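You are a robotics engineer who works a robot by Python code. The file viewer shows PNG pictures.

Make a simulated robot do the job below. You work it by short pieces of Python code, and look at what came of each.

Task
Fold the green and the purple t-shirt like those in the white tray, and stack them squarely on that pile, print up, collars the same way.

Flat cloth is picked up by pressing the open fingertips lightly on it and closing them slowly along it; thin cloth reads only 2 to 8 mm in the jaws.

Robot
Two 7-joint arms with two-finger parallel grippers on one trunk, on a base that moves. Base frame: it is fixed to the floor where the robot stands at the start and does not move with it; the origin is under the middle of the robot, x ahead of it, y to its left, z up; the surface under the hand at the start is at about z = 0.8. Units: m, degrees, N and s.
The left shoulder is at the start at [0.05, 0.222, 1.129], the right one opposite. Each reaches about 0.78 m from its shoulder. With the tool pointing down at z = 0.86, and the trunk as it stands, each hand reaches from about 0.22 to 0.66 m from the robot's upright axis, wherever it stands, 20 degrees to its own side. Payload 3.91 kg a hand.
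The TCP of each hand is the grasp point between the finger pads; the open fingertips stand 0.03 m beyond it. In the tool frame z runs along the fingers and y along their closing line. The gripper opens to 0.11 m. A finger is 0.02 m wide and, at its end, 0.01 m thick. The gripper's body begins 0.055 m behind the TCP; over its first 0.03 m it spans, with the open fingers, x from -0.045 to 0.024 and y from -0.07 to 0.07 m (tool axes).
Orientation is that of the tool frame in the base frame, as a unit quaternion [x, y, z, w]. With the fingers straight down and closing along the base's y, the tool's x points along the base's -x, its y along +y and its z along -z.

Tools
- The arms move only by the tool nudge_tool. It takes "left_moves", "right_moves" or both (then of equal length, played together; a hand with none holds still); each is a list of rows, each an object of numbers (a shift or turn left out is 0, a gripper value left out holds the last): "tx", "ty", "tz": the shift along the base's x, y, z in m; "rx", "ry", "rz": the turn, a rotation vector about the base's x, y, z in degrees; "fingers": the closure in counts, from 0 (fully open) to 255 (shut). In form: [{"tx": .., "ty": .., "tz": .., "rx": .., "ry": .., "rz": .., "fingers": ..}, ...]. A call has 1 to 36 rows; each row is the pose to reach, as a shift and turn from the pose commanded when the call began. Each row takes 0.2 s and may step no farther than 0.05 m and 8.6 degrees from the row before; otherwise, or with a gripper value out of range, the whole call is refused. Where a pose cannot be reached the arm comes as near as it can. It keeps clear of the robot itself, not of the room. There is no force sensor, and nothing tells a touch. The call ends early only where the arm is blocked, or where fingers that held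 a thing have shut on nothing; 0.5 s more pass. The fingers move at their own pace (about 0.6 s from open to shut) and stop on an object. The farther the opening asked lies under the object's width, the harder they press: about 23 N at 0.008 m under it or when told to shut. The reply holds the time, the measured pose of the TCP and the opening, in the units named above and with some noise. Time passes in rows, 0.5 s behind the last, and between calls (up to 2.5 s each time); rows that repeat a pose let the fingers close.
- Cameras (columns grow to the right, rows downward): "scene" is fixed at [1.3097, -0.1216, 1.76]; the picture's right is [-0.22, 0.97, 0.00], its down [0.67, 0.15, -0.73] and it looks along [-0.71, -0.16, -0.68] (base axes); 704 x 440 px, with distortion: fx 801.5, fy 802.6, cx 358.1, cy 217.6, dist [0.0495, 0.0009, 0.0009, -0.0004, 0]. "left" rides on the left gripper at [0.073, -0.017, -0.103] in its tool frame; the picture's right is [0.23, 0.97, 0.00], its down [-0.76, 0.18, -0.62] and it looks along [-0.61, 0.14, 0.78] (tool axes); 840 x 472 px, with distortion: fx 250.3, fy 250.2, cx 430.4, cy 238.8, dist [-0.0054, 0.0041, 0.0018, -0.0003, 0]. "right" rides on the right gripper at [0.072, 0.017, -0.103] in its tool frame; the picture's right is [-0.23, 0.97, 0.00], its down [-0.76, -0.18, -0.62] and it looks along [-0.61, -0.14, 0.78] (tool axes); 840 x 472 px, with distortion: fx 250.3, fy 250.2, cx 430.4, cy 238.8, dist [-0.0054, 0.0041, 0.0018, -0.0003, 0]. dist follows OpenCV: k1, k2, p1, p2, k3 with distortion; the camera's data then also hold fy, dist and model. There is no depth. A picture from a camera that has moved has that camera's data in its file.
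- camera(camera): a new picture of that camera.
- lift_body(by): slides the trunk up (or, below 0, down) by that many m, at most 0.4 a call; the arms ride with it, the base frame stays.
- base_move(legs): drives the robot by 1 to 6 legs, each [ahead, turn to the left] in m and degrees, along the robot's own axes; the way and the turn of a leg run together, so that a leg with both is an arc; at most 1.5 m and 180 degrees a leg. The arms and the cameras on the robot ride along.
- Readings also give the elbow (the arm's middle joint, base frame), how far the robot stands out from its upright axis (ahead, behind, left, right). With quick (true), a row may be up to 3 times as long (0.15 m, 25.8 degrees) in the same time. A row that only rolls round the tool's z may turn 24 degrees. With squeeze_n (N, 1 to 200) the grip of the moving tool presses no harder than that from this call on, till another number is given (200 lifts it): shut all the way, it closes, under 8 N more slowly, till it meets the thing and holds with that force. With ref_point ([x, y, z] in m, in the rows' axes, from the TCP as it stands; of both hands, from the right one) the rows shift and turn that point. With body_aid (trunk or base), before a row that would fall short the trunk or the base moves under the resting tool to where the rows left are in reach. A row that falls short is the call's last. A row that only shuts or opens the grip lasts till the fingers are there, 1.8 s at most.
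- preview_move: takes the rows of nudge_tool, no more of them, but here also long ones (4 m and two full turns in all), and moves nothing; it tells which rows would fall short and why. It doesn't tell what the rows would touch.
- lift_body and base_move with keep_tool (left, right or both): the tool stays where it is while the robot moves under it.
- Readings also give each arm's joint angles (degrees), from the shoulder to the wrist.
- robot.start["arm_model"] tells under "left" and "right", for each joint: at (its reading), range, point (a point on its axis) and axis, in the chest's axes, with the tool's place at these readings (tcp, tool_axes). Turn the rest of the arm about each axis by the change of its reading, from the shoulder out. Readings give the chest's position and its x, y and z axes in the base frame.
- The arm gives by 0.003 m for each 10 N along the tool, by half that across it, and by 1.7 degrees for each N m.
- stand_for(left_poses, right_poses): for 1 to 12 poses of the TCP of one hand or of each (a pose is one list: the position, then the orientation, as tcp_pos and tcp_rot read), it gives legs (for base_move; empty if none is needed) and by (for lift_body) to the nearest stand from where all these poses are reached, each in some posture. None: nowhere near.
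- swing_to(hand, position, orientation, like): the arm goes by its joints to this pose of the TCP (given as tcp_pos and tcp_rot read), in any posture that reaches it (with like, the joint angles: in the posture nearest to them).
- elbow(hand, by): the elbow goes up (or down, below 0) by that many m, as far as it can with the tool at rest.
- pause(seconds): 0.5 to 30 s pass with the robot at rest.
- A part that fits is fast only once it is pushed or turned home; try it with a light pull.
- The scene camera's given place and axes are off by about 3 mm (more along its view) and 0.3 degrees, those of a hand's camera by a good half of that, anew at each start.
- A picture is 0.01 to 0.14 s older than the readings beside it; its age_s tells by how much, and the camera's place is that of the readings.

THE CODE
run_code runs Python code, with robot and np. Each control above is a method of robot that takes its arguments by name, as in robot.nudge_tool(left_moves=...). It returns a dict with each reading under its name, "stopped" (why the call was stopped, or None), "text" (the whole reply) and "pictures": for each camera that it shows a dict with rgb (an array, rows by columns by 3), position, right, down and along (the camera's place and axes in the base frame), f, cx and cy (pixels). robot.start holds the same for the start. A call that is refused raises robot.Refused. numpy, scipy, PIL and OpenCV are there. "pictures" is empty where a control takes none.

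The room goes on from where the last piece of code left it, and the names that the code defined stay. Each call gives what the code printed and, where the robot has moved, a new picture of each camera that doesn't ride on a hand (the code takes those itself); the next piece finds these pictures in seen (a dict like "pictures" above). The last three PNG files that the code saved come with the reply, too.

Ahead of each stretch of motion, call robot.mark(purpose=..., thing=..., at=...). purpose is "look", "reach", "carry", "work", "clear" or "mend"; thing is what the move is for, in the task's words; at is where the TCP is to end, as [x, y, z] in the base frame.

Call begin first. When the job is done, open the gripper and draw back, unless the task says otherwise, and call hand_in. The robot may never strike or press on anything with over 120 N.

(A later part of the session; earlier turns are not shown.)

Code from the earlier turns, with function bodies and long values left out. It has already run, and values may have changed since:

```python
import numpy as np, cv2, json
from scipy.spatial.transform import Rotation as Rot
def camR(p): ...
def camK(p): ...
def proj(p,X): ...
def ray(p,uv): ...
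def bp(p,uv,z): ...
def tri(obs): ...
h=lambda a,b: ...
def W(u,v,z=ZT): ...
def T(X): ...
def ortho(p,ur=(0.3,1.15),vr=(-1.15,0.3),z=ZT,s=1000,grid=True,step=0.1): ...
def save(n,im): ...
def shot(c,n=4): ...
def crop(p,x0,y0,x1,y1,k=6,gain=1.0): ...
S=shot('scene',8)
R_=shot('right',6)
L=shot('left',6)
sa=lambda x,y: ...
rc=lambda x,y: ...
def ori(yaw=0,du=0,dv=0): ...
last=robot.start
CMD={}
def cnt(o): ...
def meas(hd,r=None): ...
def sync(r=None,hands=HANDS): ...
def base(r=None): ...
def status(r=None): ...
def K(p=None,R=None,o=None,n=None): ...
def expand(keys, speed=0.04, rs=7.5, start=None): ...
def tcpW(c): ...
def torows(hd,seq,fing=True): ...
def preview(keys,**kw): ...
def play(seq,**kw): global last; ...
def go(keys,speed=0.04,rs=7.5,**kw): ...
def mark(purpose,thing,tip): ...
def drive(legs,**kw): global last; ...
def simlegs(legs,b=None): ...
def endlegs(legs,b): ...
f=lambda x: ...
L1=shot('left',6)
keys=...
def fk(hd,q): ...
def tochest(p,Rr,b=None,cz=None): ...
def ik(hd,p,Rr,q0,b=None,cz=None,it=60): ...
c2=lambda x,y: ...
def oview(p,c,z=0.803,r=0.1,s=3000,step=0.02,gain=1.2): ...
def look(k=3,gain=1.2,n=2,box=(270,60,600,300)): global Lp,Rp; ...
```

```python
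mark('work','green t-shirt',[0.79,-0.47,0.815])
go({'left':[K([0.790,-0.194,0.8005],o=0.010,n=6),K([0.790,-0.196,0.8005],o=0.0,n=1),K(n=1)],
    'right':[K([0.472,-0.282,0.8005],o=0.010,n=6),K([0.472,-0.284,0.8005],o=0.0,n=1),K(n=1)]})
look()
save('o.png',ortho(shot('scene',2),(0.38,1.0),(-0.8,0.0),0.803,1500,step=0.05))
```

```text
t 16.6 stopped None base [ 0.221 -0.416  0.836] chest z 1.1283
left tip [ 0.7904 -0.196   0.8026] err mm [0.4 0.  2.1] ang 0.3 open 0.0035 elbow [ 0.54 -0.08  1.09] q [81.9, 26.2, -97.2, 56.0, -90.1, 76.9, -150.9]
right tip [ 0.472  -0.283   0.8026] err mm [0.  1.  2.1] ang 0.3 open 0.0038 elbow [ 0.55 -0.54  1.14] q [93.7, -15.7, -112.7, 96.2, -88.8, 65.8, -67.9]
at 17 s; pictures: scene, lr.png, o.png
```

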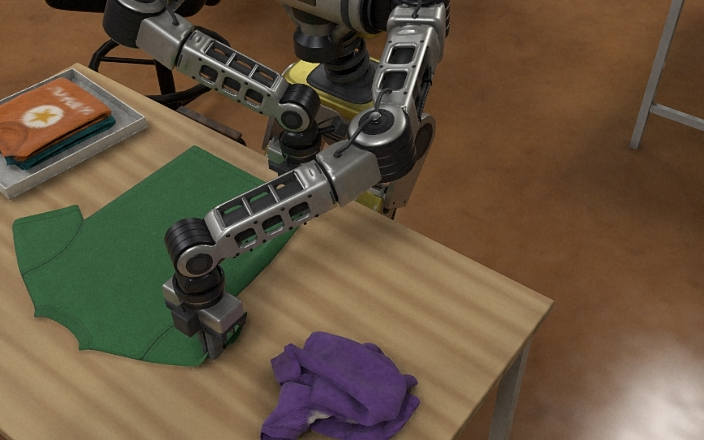

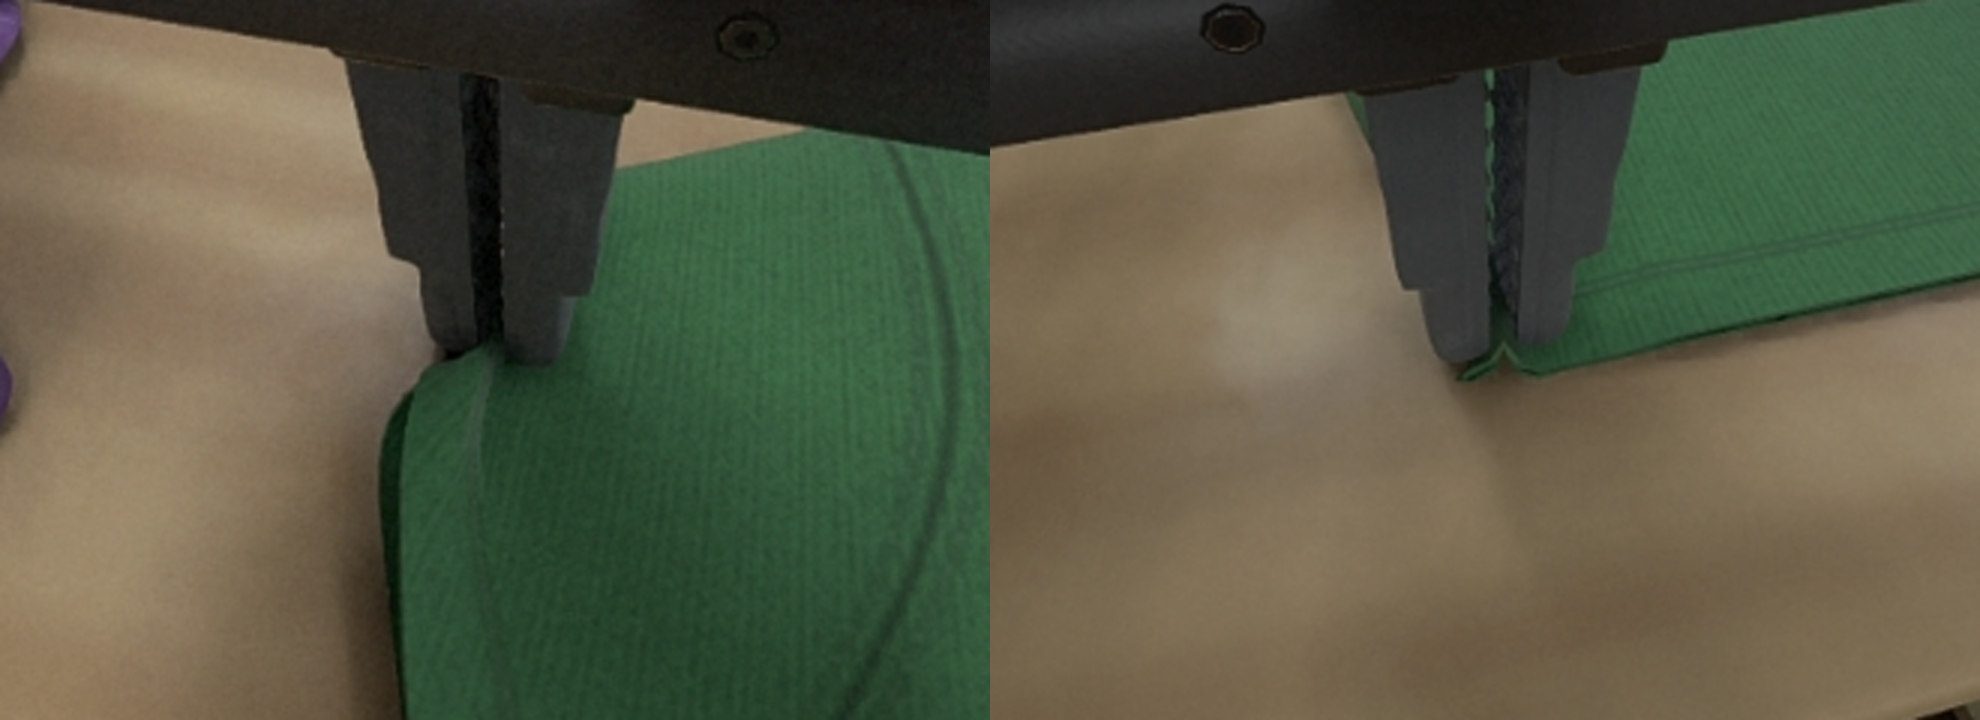

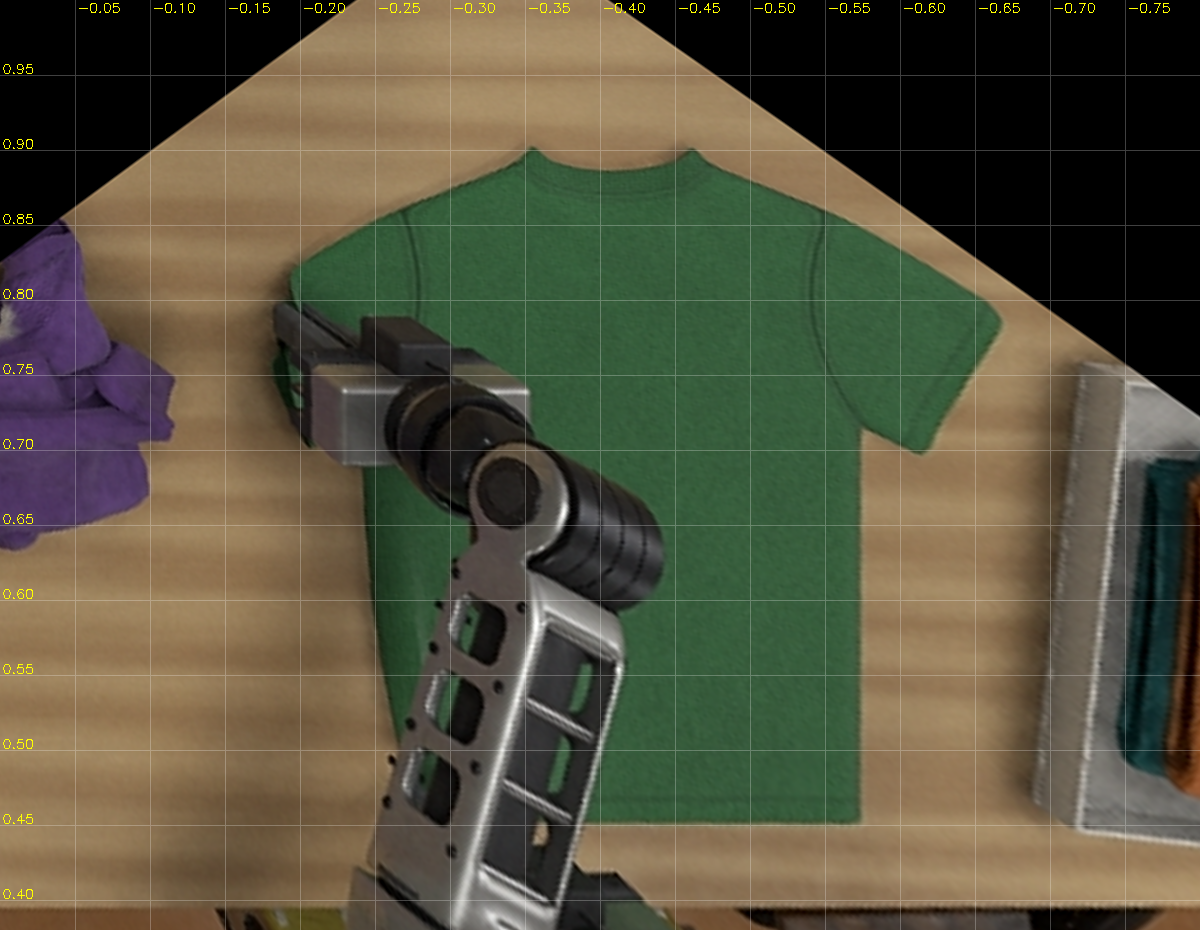

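```python
def arc(p0,p1,hgt,R0_,R1_,n=12,pw=1.0):
    p0=np.array(p0,float);p1=np.array(p1,float); ks=[]; rv=(R1_*R0_.inv()).as_rotvec()
    for i in range(1,n+1):
        s=i/n; a=np.pi*s; w=0.5*(1-np.cos(a))*0.6+0.4*s
        p=p0+(p1-p0)*w; p[2]+=hgt*np.sin(a)**pw if i<n else 0
        ks.append(K(p,Rot.from_rotvec(rv*s)*R0_,n=1))
    return ks
keys={'left':arc(CMD['left']['p'],[0.790,-0.448,0.818],0.09,ori(),ori(du=25,dv=20),14),
      'right':arc(CMD['right']['p'],[0.472,-0.364,0.814],0.028,ori(),ori(dv=35),14)}
preview(keys)
go(keys)
look(k=2,box=(180,20,680,320))
save('o.png',ortho(shot('scene',2),(0.38,1.0),(-0.8,0.0),0.803,1500,step=0.05))
```

```text
rows 14 | every row is in reach
t 19.8 stopped None base [ 0.221 -0.416  0.836] chest z 1.1295
left tip [ 0.7895 -0.4485  0.8183] err mm [-0.5 -0.5  0.3] ang 0.3 open 0.0034 elbow [ 0.54 -0.29  1.09] q [83.7, -16.7, -111.7, 45.0, -112.3, 79.0, -111.8]
right tip [ 0.4717 -0.3641  0.8141] err mm [-0.3 -0.1  0.1] ang 0.3 open 0.0036 elbow [ 0.55 -0.75  1.1 ] q [86.7, 25.4, -119.4, 130.4, -133.6, 37.7, -56.3]
at 20 s; pictures: scene, lr.png, o.png
```

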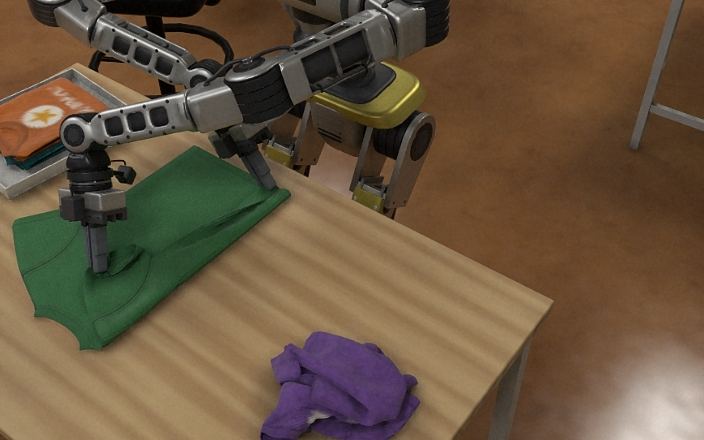

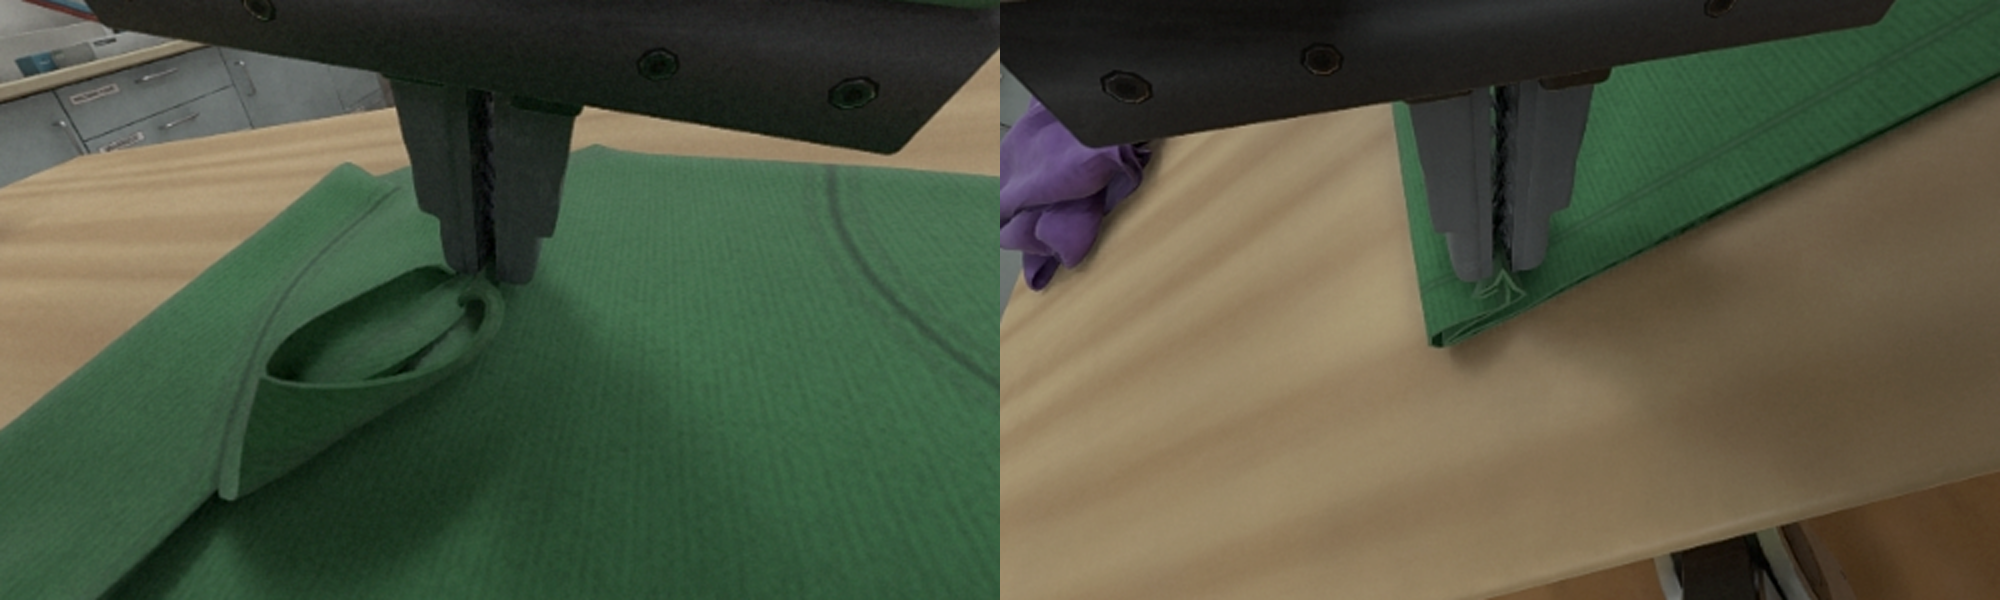

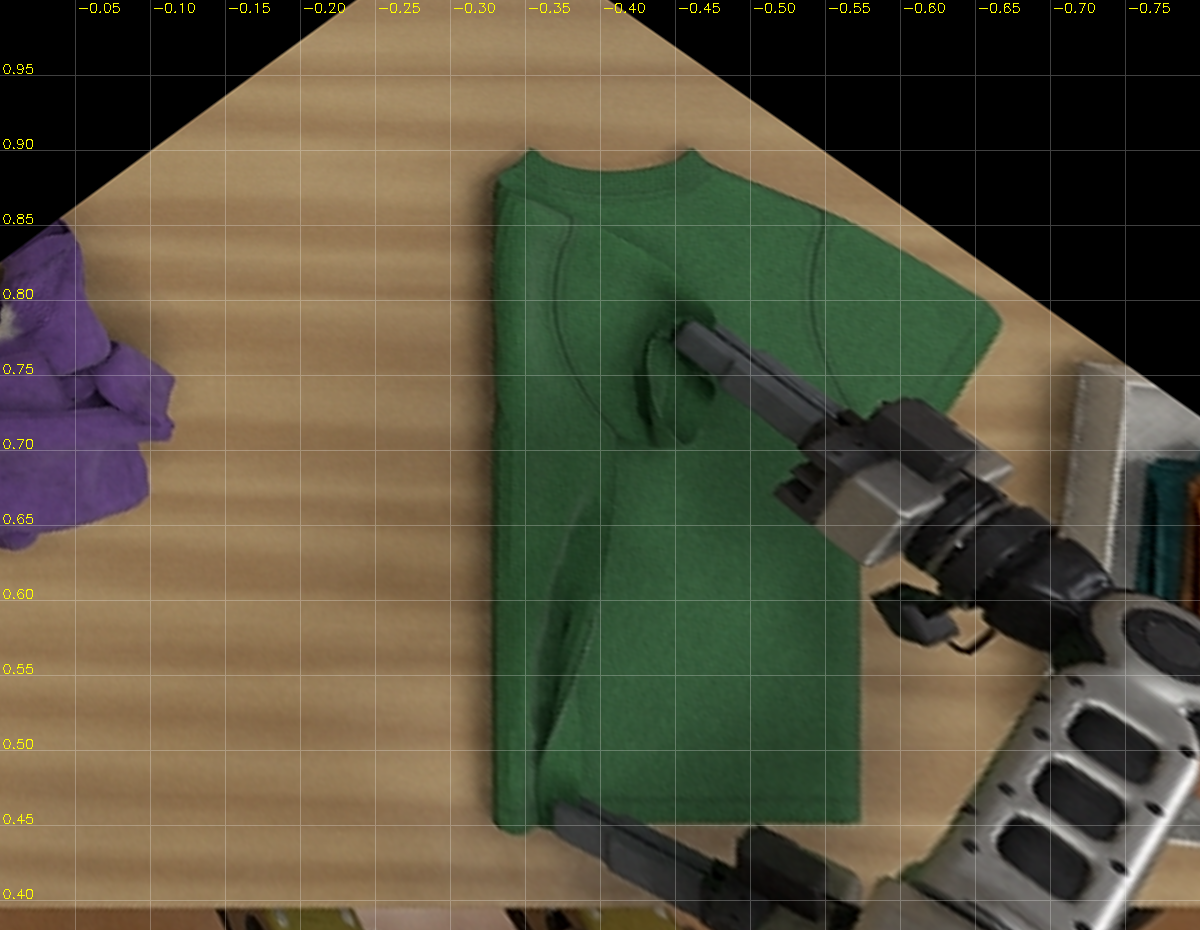

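```python
mark('clear','green t-shirt',[0.79,-0.50,0.88])
go({'left':[K([0.790,-0.439,0.820],n=2),K([0.790,-0.452,0.822],o=0.03,n=3),K([0.785,-0.49,0.826],ori(du=28,dv=10),n=3),K([0.77,-0.49,0.88],ori(du=20,dv=5),o=0.036,n=2)],
    'right':[K([0.474,-0.355,0.817],n=2),K([0.474,-0.366,0.822],o=0.03,n=3),K([0.474,-0.41,0.823],ori(dv=20),n=3),K([0.474,-0.44,0.88],ori(dv=8),o=0.036,n=2)]})
look(k=2,box=(180,20,680,320))
save('o.png',ortho(shot('scene',2),(0.38,1.0),(-0.8,0.0),0.803,1500,step=0.05))
```

```text
t 23.1 stopped None base [ 0.221 -0.416  0.836] chest z 1.13
left tip [ 0.77   -0.4899  0.8804] err mm [0.  0.1 0.4] ang 0.2 open 0.0357 elbow [ 0.56 -0.26  1.13] q [90.5, -9.8, -100.9, 56.7, -104.1, 77.8, -111.2]
right tip [ 0.4743 -0.4397  0.8797] err mm [ 0.3  0.3 -0.3] ang 0.3 open 0.0365 elbow [ 0.54 -0.72  1.23] q [111.7, 20.0, -116.1, 134.4, -90.7, 55.4, -68.4]
at 23 s; pictures: scene, lr.png, o.png
```

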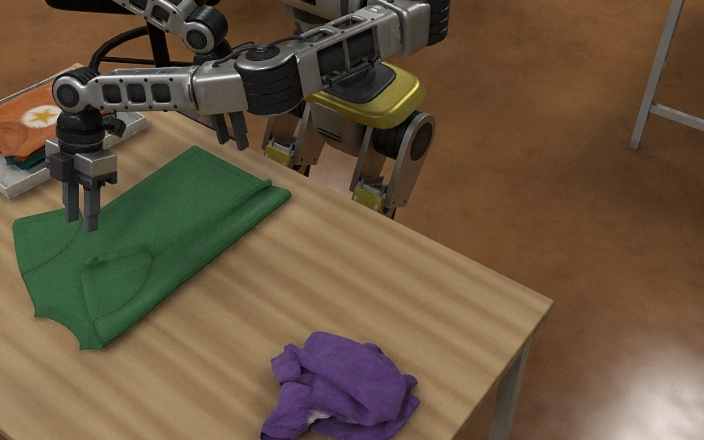

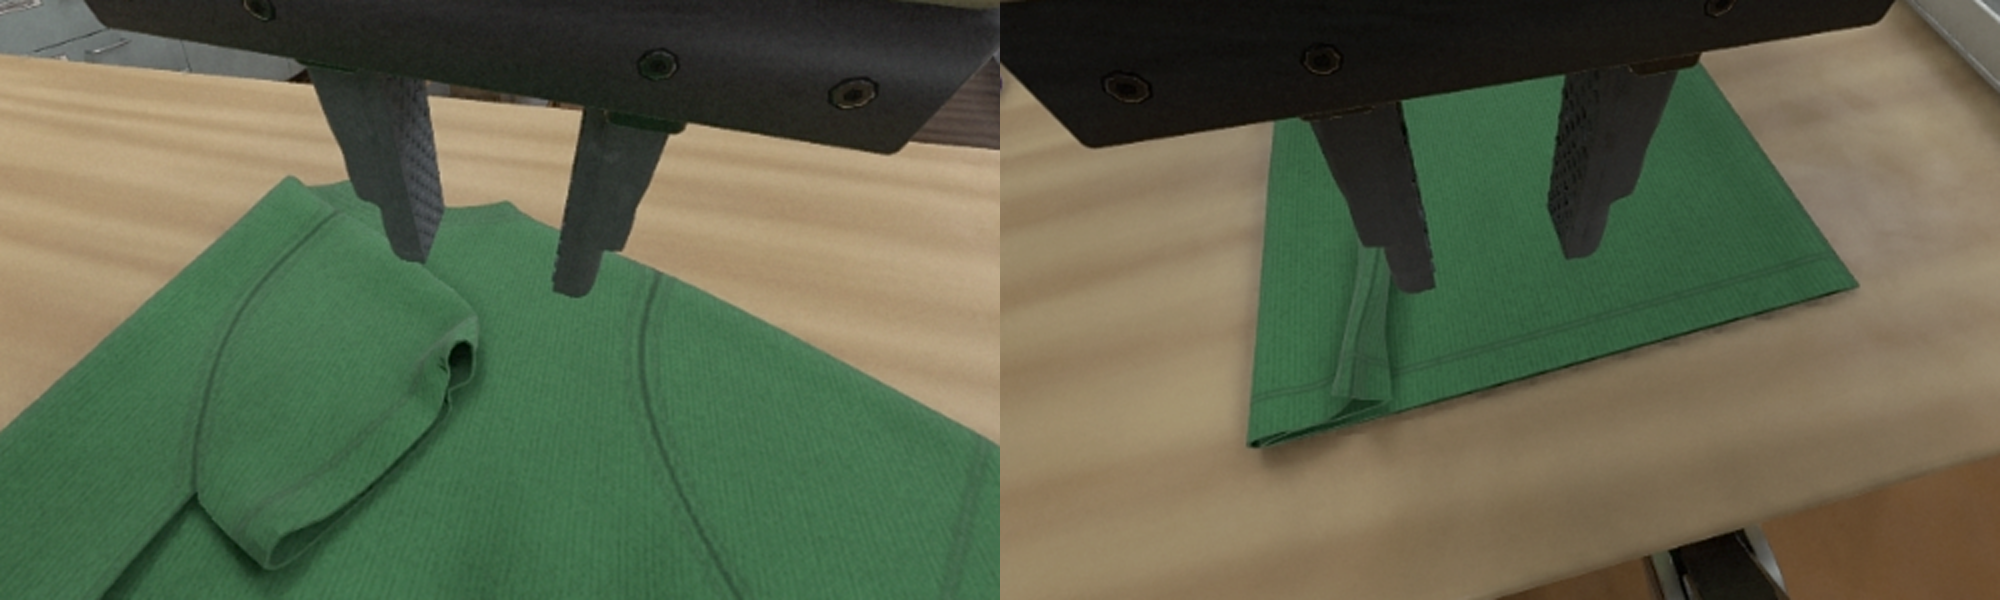

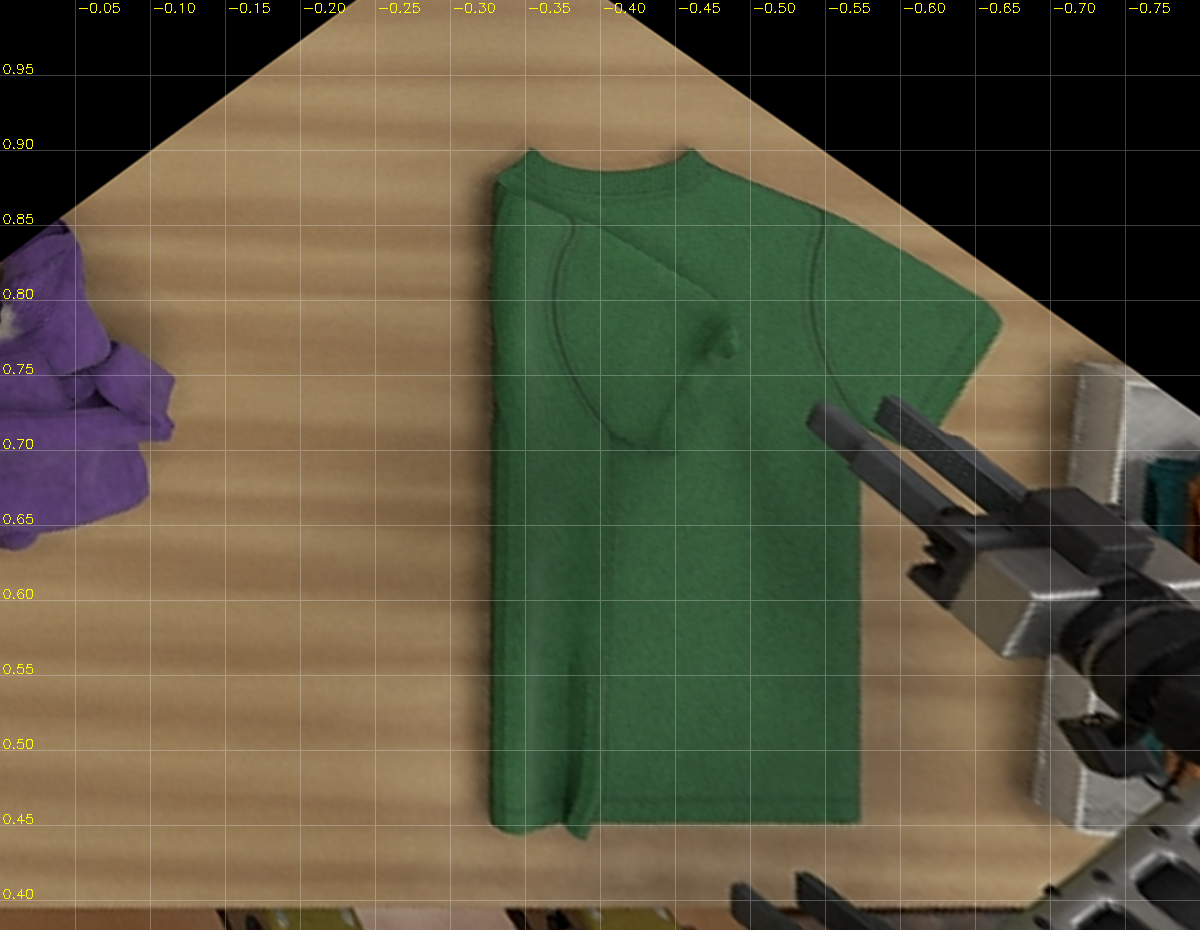

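```python
save('o.png',np.hstack([oview(Rp,(0.5,-0.39),z=0.807),oview(Rp,(0.5,-0.53),z=0.803),oview(Lp,(0.77,-0.58),z=0.803)]))
```

```text
at 23 s; pictures: o.png
```

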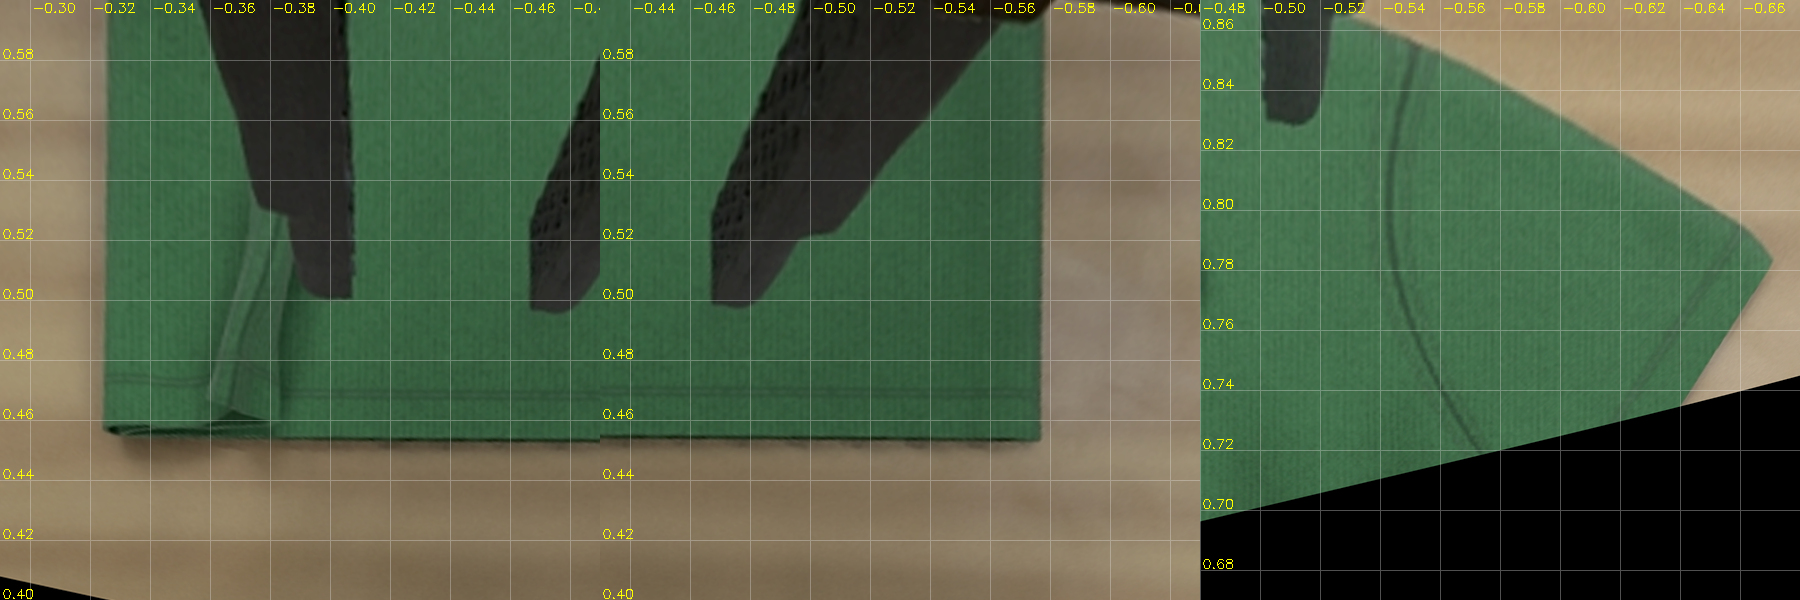

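```python
keys={'left':[K([0.72,-0.36,0.89],ori(du=10),0.02),K([0.52,-0.335,0.86],ori(),0.0),K([0.474,-0.340,0.830],n=2),K([0.474,-0.345,0.8125],n=2),K([0.474,-0.405,0.8095],n=5),K([0.472,-0.44,0.835],o=0.015,n=2),K([0.470,-0.555,0.830],o=0.034)],
      'right':[K([0.49,-0.62,0.90],ori()),K([0.68,-0.67,0.90]),K([0.72,-0.67,0.89]),K([0.74,-0.665,0.88]),K([0.77,-0.655,0.86]),K([0.78,-0.65,0.845]),K([0.784,-0.647,0.830],o=0.034)]}
preview(keys)
mark('reach','green t-shirt',[0.47,-0.555,0.80])
go(keys)
look(k=2,box=(180,20,680,320))
save('o.png',np.hstack([oview(Lp,(0.5,-0.39),z=0.807),oview(Lp,(0.5,-0.55),z=0.803),oview(Rp,(0.77,-0.63),z=0.803)]))
```

```text
rows 25 | every row is in reach
t 28.6 stopped None base [ 0.221 -0.416  0.836] chest z 1.1298
left tip [ 0.4701 -0.555   0.8302] err mm [0.1 0.  0.2] ang 0.3 open 0.0342 elbow [ 0.55 -0.28  1.08] q [80.1, -13.7, -98.2, 95.5, -100.0, 85.4, -70.7]
right tip [ 0.7839 -0.6463  0.8303] err mm [-0.1  0.7  0.3] ang 0.4 open 0.0336 elbow [ 0.54 -0.77  1.15] q [96.0, 30.4, -119.2, 64.5, -73.0, 68.9, -149.6]
at 29 s; pictures: scene, lr.png, o.png
```

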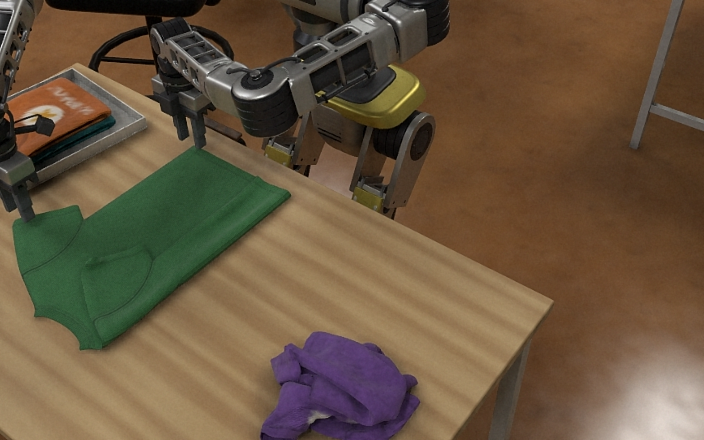

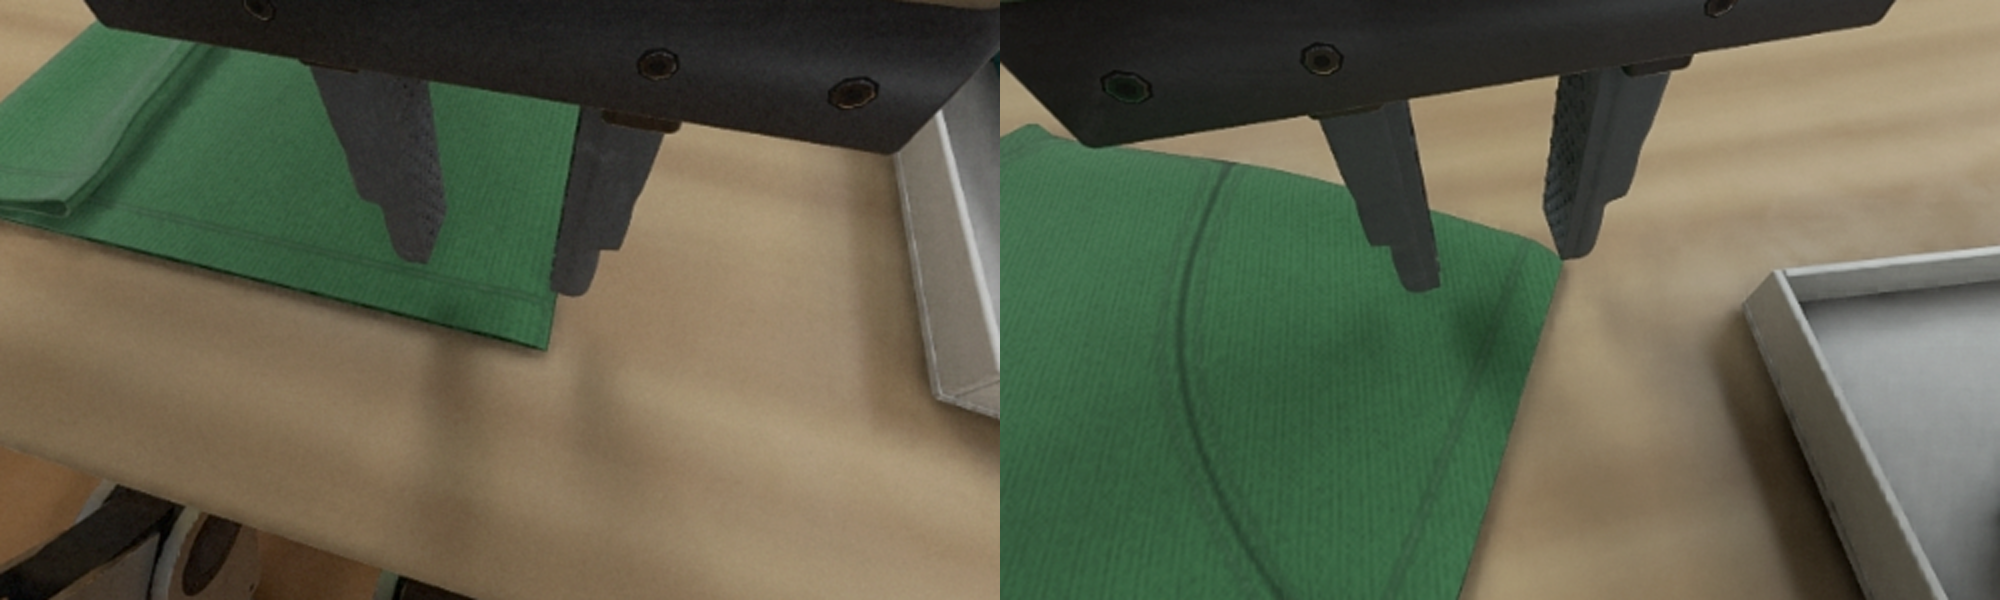

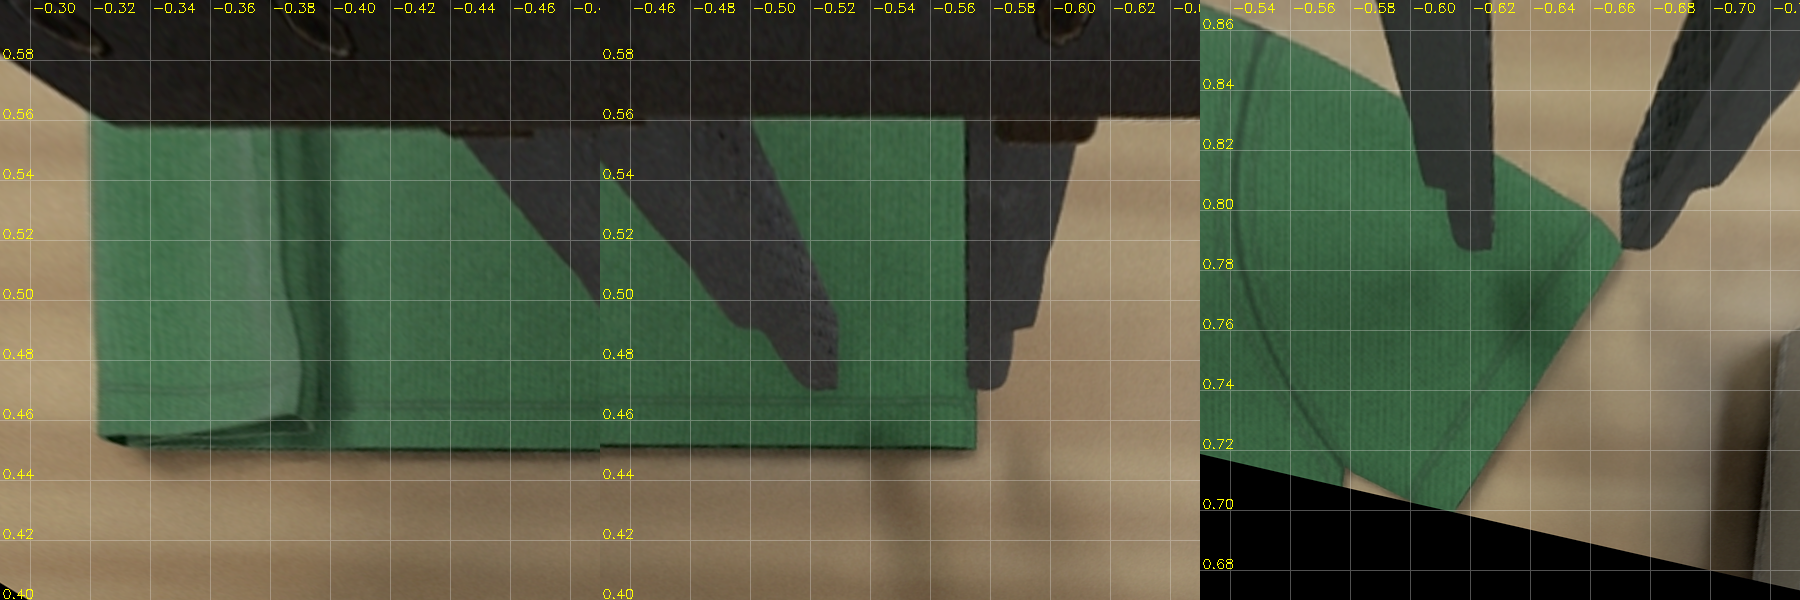

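```python
mark('reach','green t-shirt',[0.468,-0.555,0.80])
go({'left':[K([0.468,-0.555,0.808],n=1),K([0.468,-0.555,0.8005],n=2),K([0.468,-0.544,0.8005],o=0.010,n=6),K([0.468,-0.542,0.8005],o=0.0,n=1)],
    'right':[K([0.784,-0.647,0.808],n=1),K([0.784,-0.647,0.8005],n=2),K([0.784,-0.636,0.8005],o=0.010,n=6),K([0.784,-0.634,0.8005],o=0.0,n=1)]})
keys={'right':arc(CMD['right']['p'],[0.786,-0.374,0.822],0.09,ori(),ori(du=25,dv=-20),14),
      'left':arc(CMD['left']['p'],[0.469,-0.460,0.814],0.028,ori(),ori(dv=-35),14)}
r=preview(keys)
if min(last['left_opening'],last['right_opening'])>0.002 and 'every row' in r['text']:
    mark('work','green t-shirt',[0.786,-0.374,0.822]); go(keys)
look(k=2,box=(180,20,680,320))
def top(z=0.803,ur=(0.38,1.0),vr=(-0.8,0.0),s=1500,name='o.png'):
    global Sp
    Sp=shot('scene',3); im=ortho(Sp,ur,vr,z,s,step=0.05); save(name,(255*(im/255.)**(1/1.2)).astype(np.uint8))
top()
```

```text
t 31.6 stopped None base [ 0.221 -0.416  0.836] chest z 1.1298
left tip [ 0.4674 -0.5429  0.8026] err mm [-0.6 -0.9  2.1] ang 0.4 open 0.0041 elbow [ 0.55 -0.27  1.06] q [77.9, -11.4, -101.9, 97.5, -103.3, 82.1, -70.1]
right tip [ 0.7845 -0.6337  0.8029] err mm [0.5 0.3 2.4] ang 0.4 open 0.0035 elbow [ 0.55 -0.76  1.13] q [92.5, 27.9, -119.1, 62.4, -74.2, 66.3, -148.3]
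rows 14 | every row is in reach
t 34.9 stopped None base [ 0.221 -0.416  0.836] chest z 1.1304
left tip [ 0.4694 -0.4598  0.8139] err mm [ 0.4  0.2 -0.1] ang 0.4 open 0.0041 elbow [ 0.5  -0.05  1.03] q [68.3, 32.1, -102.1, 130.4, -127.3, 50.2, -76.3]
right tip [ 0.7854 -0.3737  0.8222] err mm [-0.6  0.3  0.2] ang 0.3 open 0.0034 elbow [ 0.55 -0.53  1.11] q [88.1, -17.2, -119.8, 46.9, -102.9, 76.5, -108.1]
at 35 s; pictures: scene, lr.png, o.png
```

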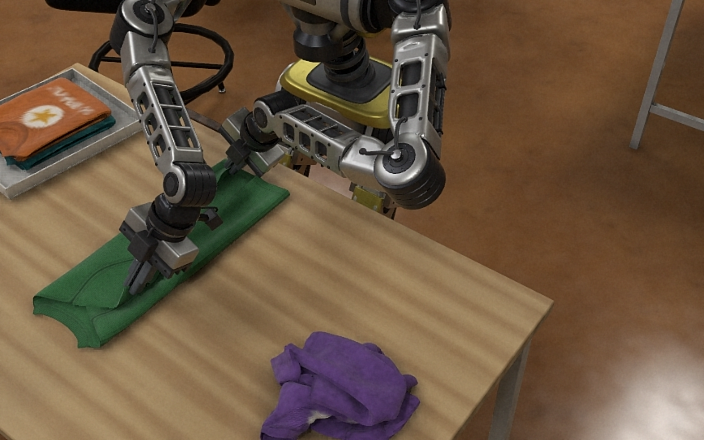

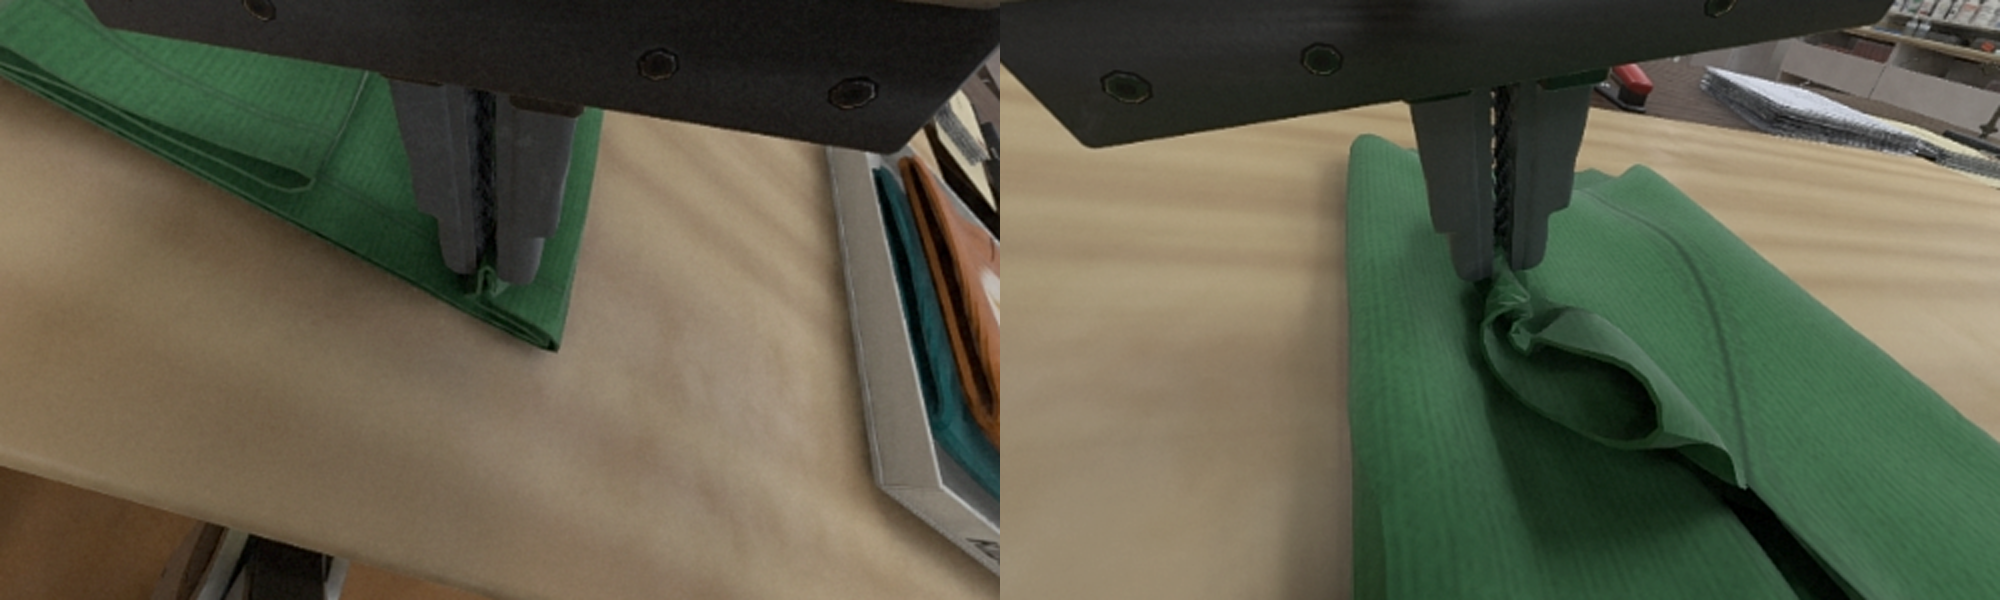

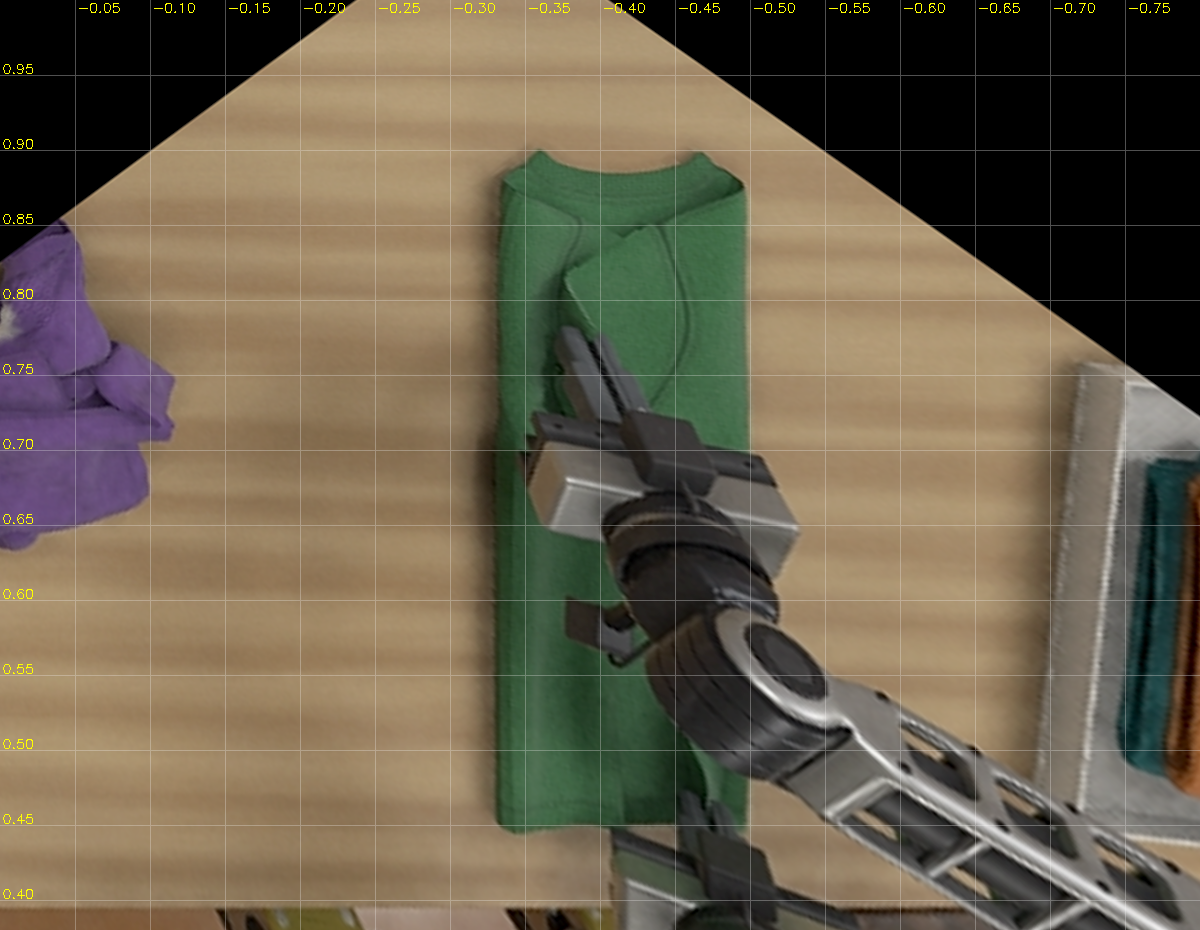

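```python
mark('clear','green t-shirt',[0.78,-0.34,0.88])
keys={'right':[K([0.785,-0.388,0.826],n=2),K([0.785,-0.376,0.825],ori(du=25,dv=-8),o=0.03,n=3),K([0.783,-0.325,0.821],ori(du=25,dv=0),n=5),K([0.78,-0.34,0.87],ori(du=20),o=0.036,n=2)],
    'left':[K([0.469,-0.472,0.819],n=2),K([0.469,-0.458,0.818],ori(dv=-12),o=0.03,n=3),K([0.469,-0.408,0.8125],ori(),n=5),K([0.474,-0.39,0.87],ori(),o=0.036,n=2)]}
preview(keys); go(keys)
look(k=2,box=(180,20,680,320)); top()
```

```text
rows 13 | every row is in reach
t 38.1 stopped None base [ 0.221 -0.416  0.836] chest z 1.1295
left tip [ 0.474  -0.3895  0.8698] err mm [ 0.   0.5 -0.2] ang 0.2 open 0.0361 elbow [ 0.55 -0.11  1.12] q [88.3, 18.5, -97.5, 129.0, -96.5, 84.9, -70.2]
right tip [ 0.7799 -0.3394  0.8703] err mm [-0.1  0.6  0.3] ang 0.2 open 0.0358 elbow [ 0.57 -0.58  1.14] q [93.8, -5.8, -108.3, 59.7, -96.3, 68.1, -109.7]
at 38 s; pictures: scene, lr.png, o.png
```

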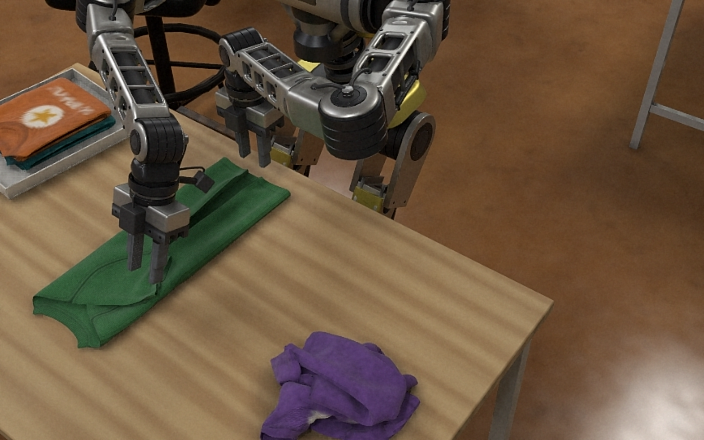

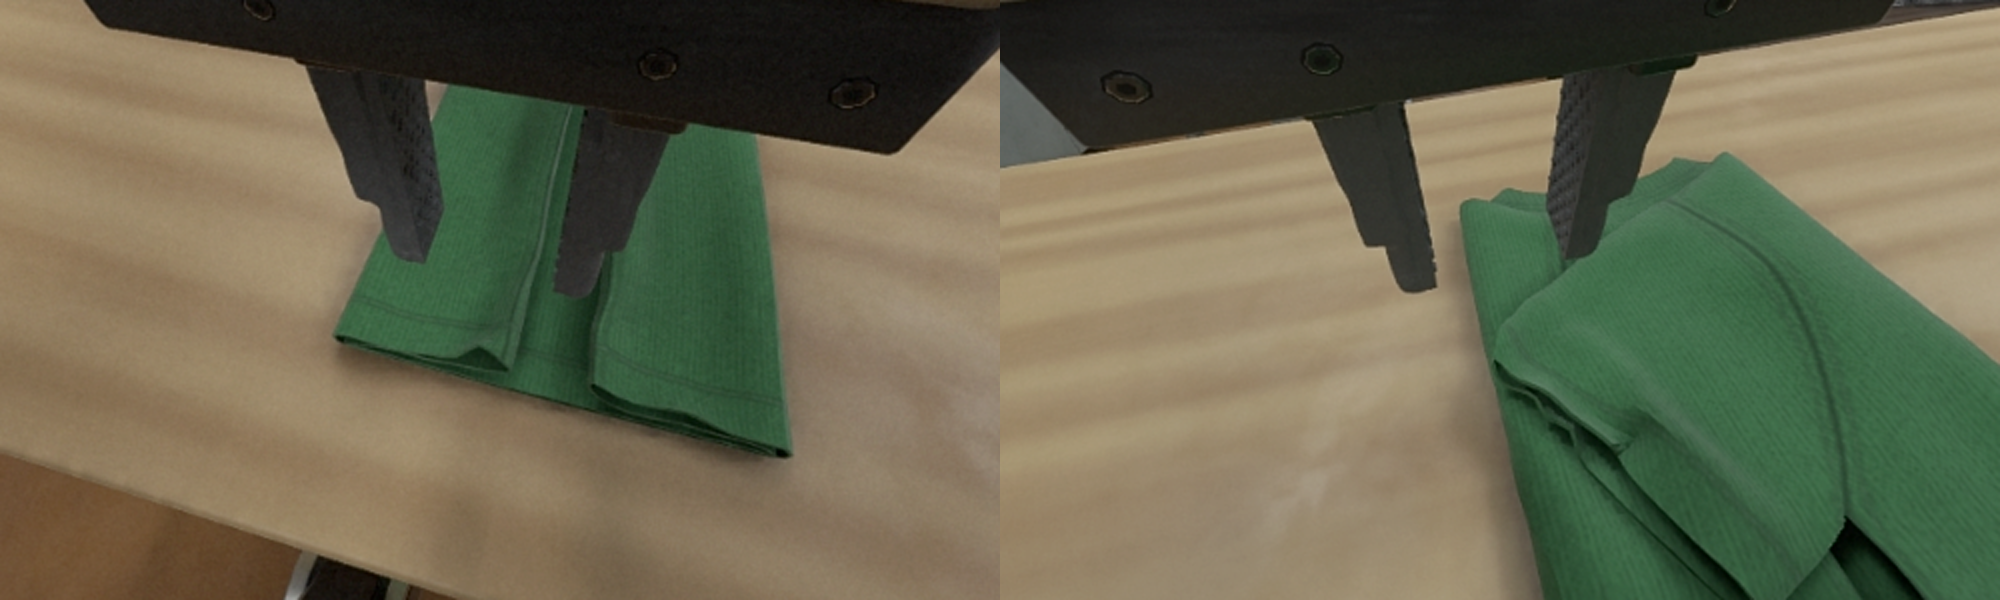

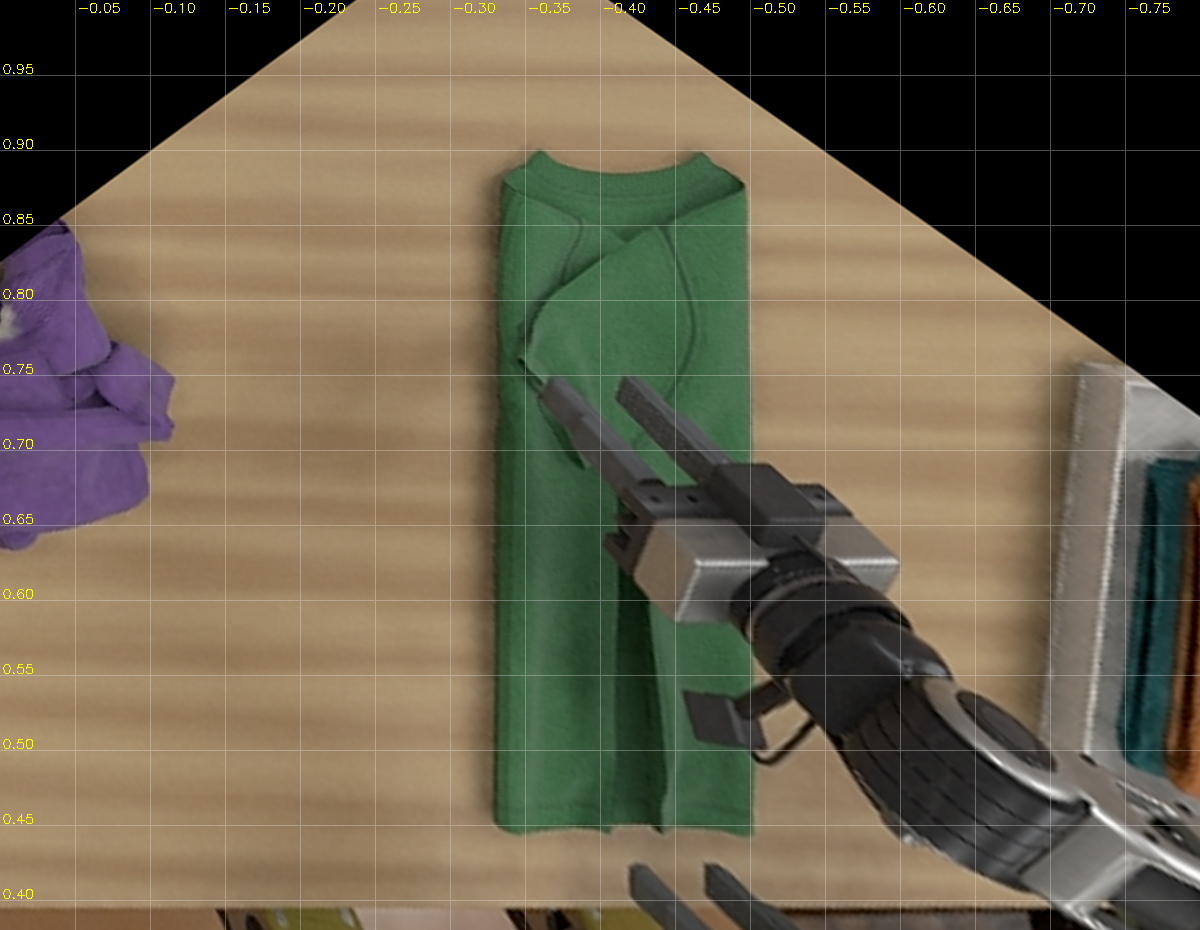

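```python
RL=ori(yaw=90,dv=-18); RR=ori(yaw=-90,dv=18)
keys={'left':[K([0.475,-0.33,0.87],ori(yaw=45,dv=-9)),K([0.475,-0.345,0.85],RL),K([0.475,-0.354,0.83])],
      'right':[K([0.64,-0.50,0.88],ori(yaw=-45,du=8,dv=9)),K([0.49,-0.495,0.855],RR),K([0.475,-0.479,0.83])]}
r=preview(keys)
b=[0.0,-0.417,0]
for nm,hd,p,Rr,q0 in [('lift','left',[0.265,-0.354,0.98],RL,last['left_joint angles']),('land','left',[0.535,-0.354,0.825],ori(yaw=90,du=-20,dv=-18),last['left_joint angles']),
   ('pick','right',[0.385,-0.417,0.805],ori(yaw=-90,du=50),last['right_joint angles']),
   ('place0','right',[0.68,-0.845,1.05],ori(yaw=90,du=40),[90,20,-100,60,-90,70,100]),('place1','right',[0.52,-0.826,0.86],ori(yaw=90,du=50),[90,20,-100,60,-90,70,100])]:
    q,e=ik(hd,p,Rr,q0,b,it=200); print(nm,q.round(0),round(e,4),fk(hd,q)[2][3].round(2))
```

```text
rows 15 | every row is in reach
lift [ 95.  45. -79. 139. -79.  78.   6.] 0.0 [0.27 0.42 0.02]
land [ 79.   5. -91.  29. -69.  91. -67.] 0.0001 [ 0.34  0.23 -0.06]
pick [  74.    8. -118.  119. -162.  100.   32.] 0.0 [ 0.33 -0.25 -0.09]
place0 [102.  50. -93.  55. -91.  60.  96.] 0.0 [ 0.25 -0.44  0.04]
place1 [  81.   82. -105.  108. -146.   29.  152.] 0.0 [ 0.11 -0.51 -0.01]
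at 38 s; pictures: scene
```

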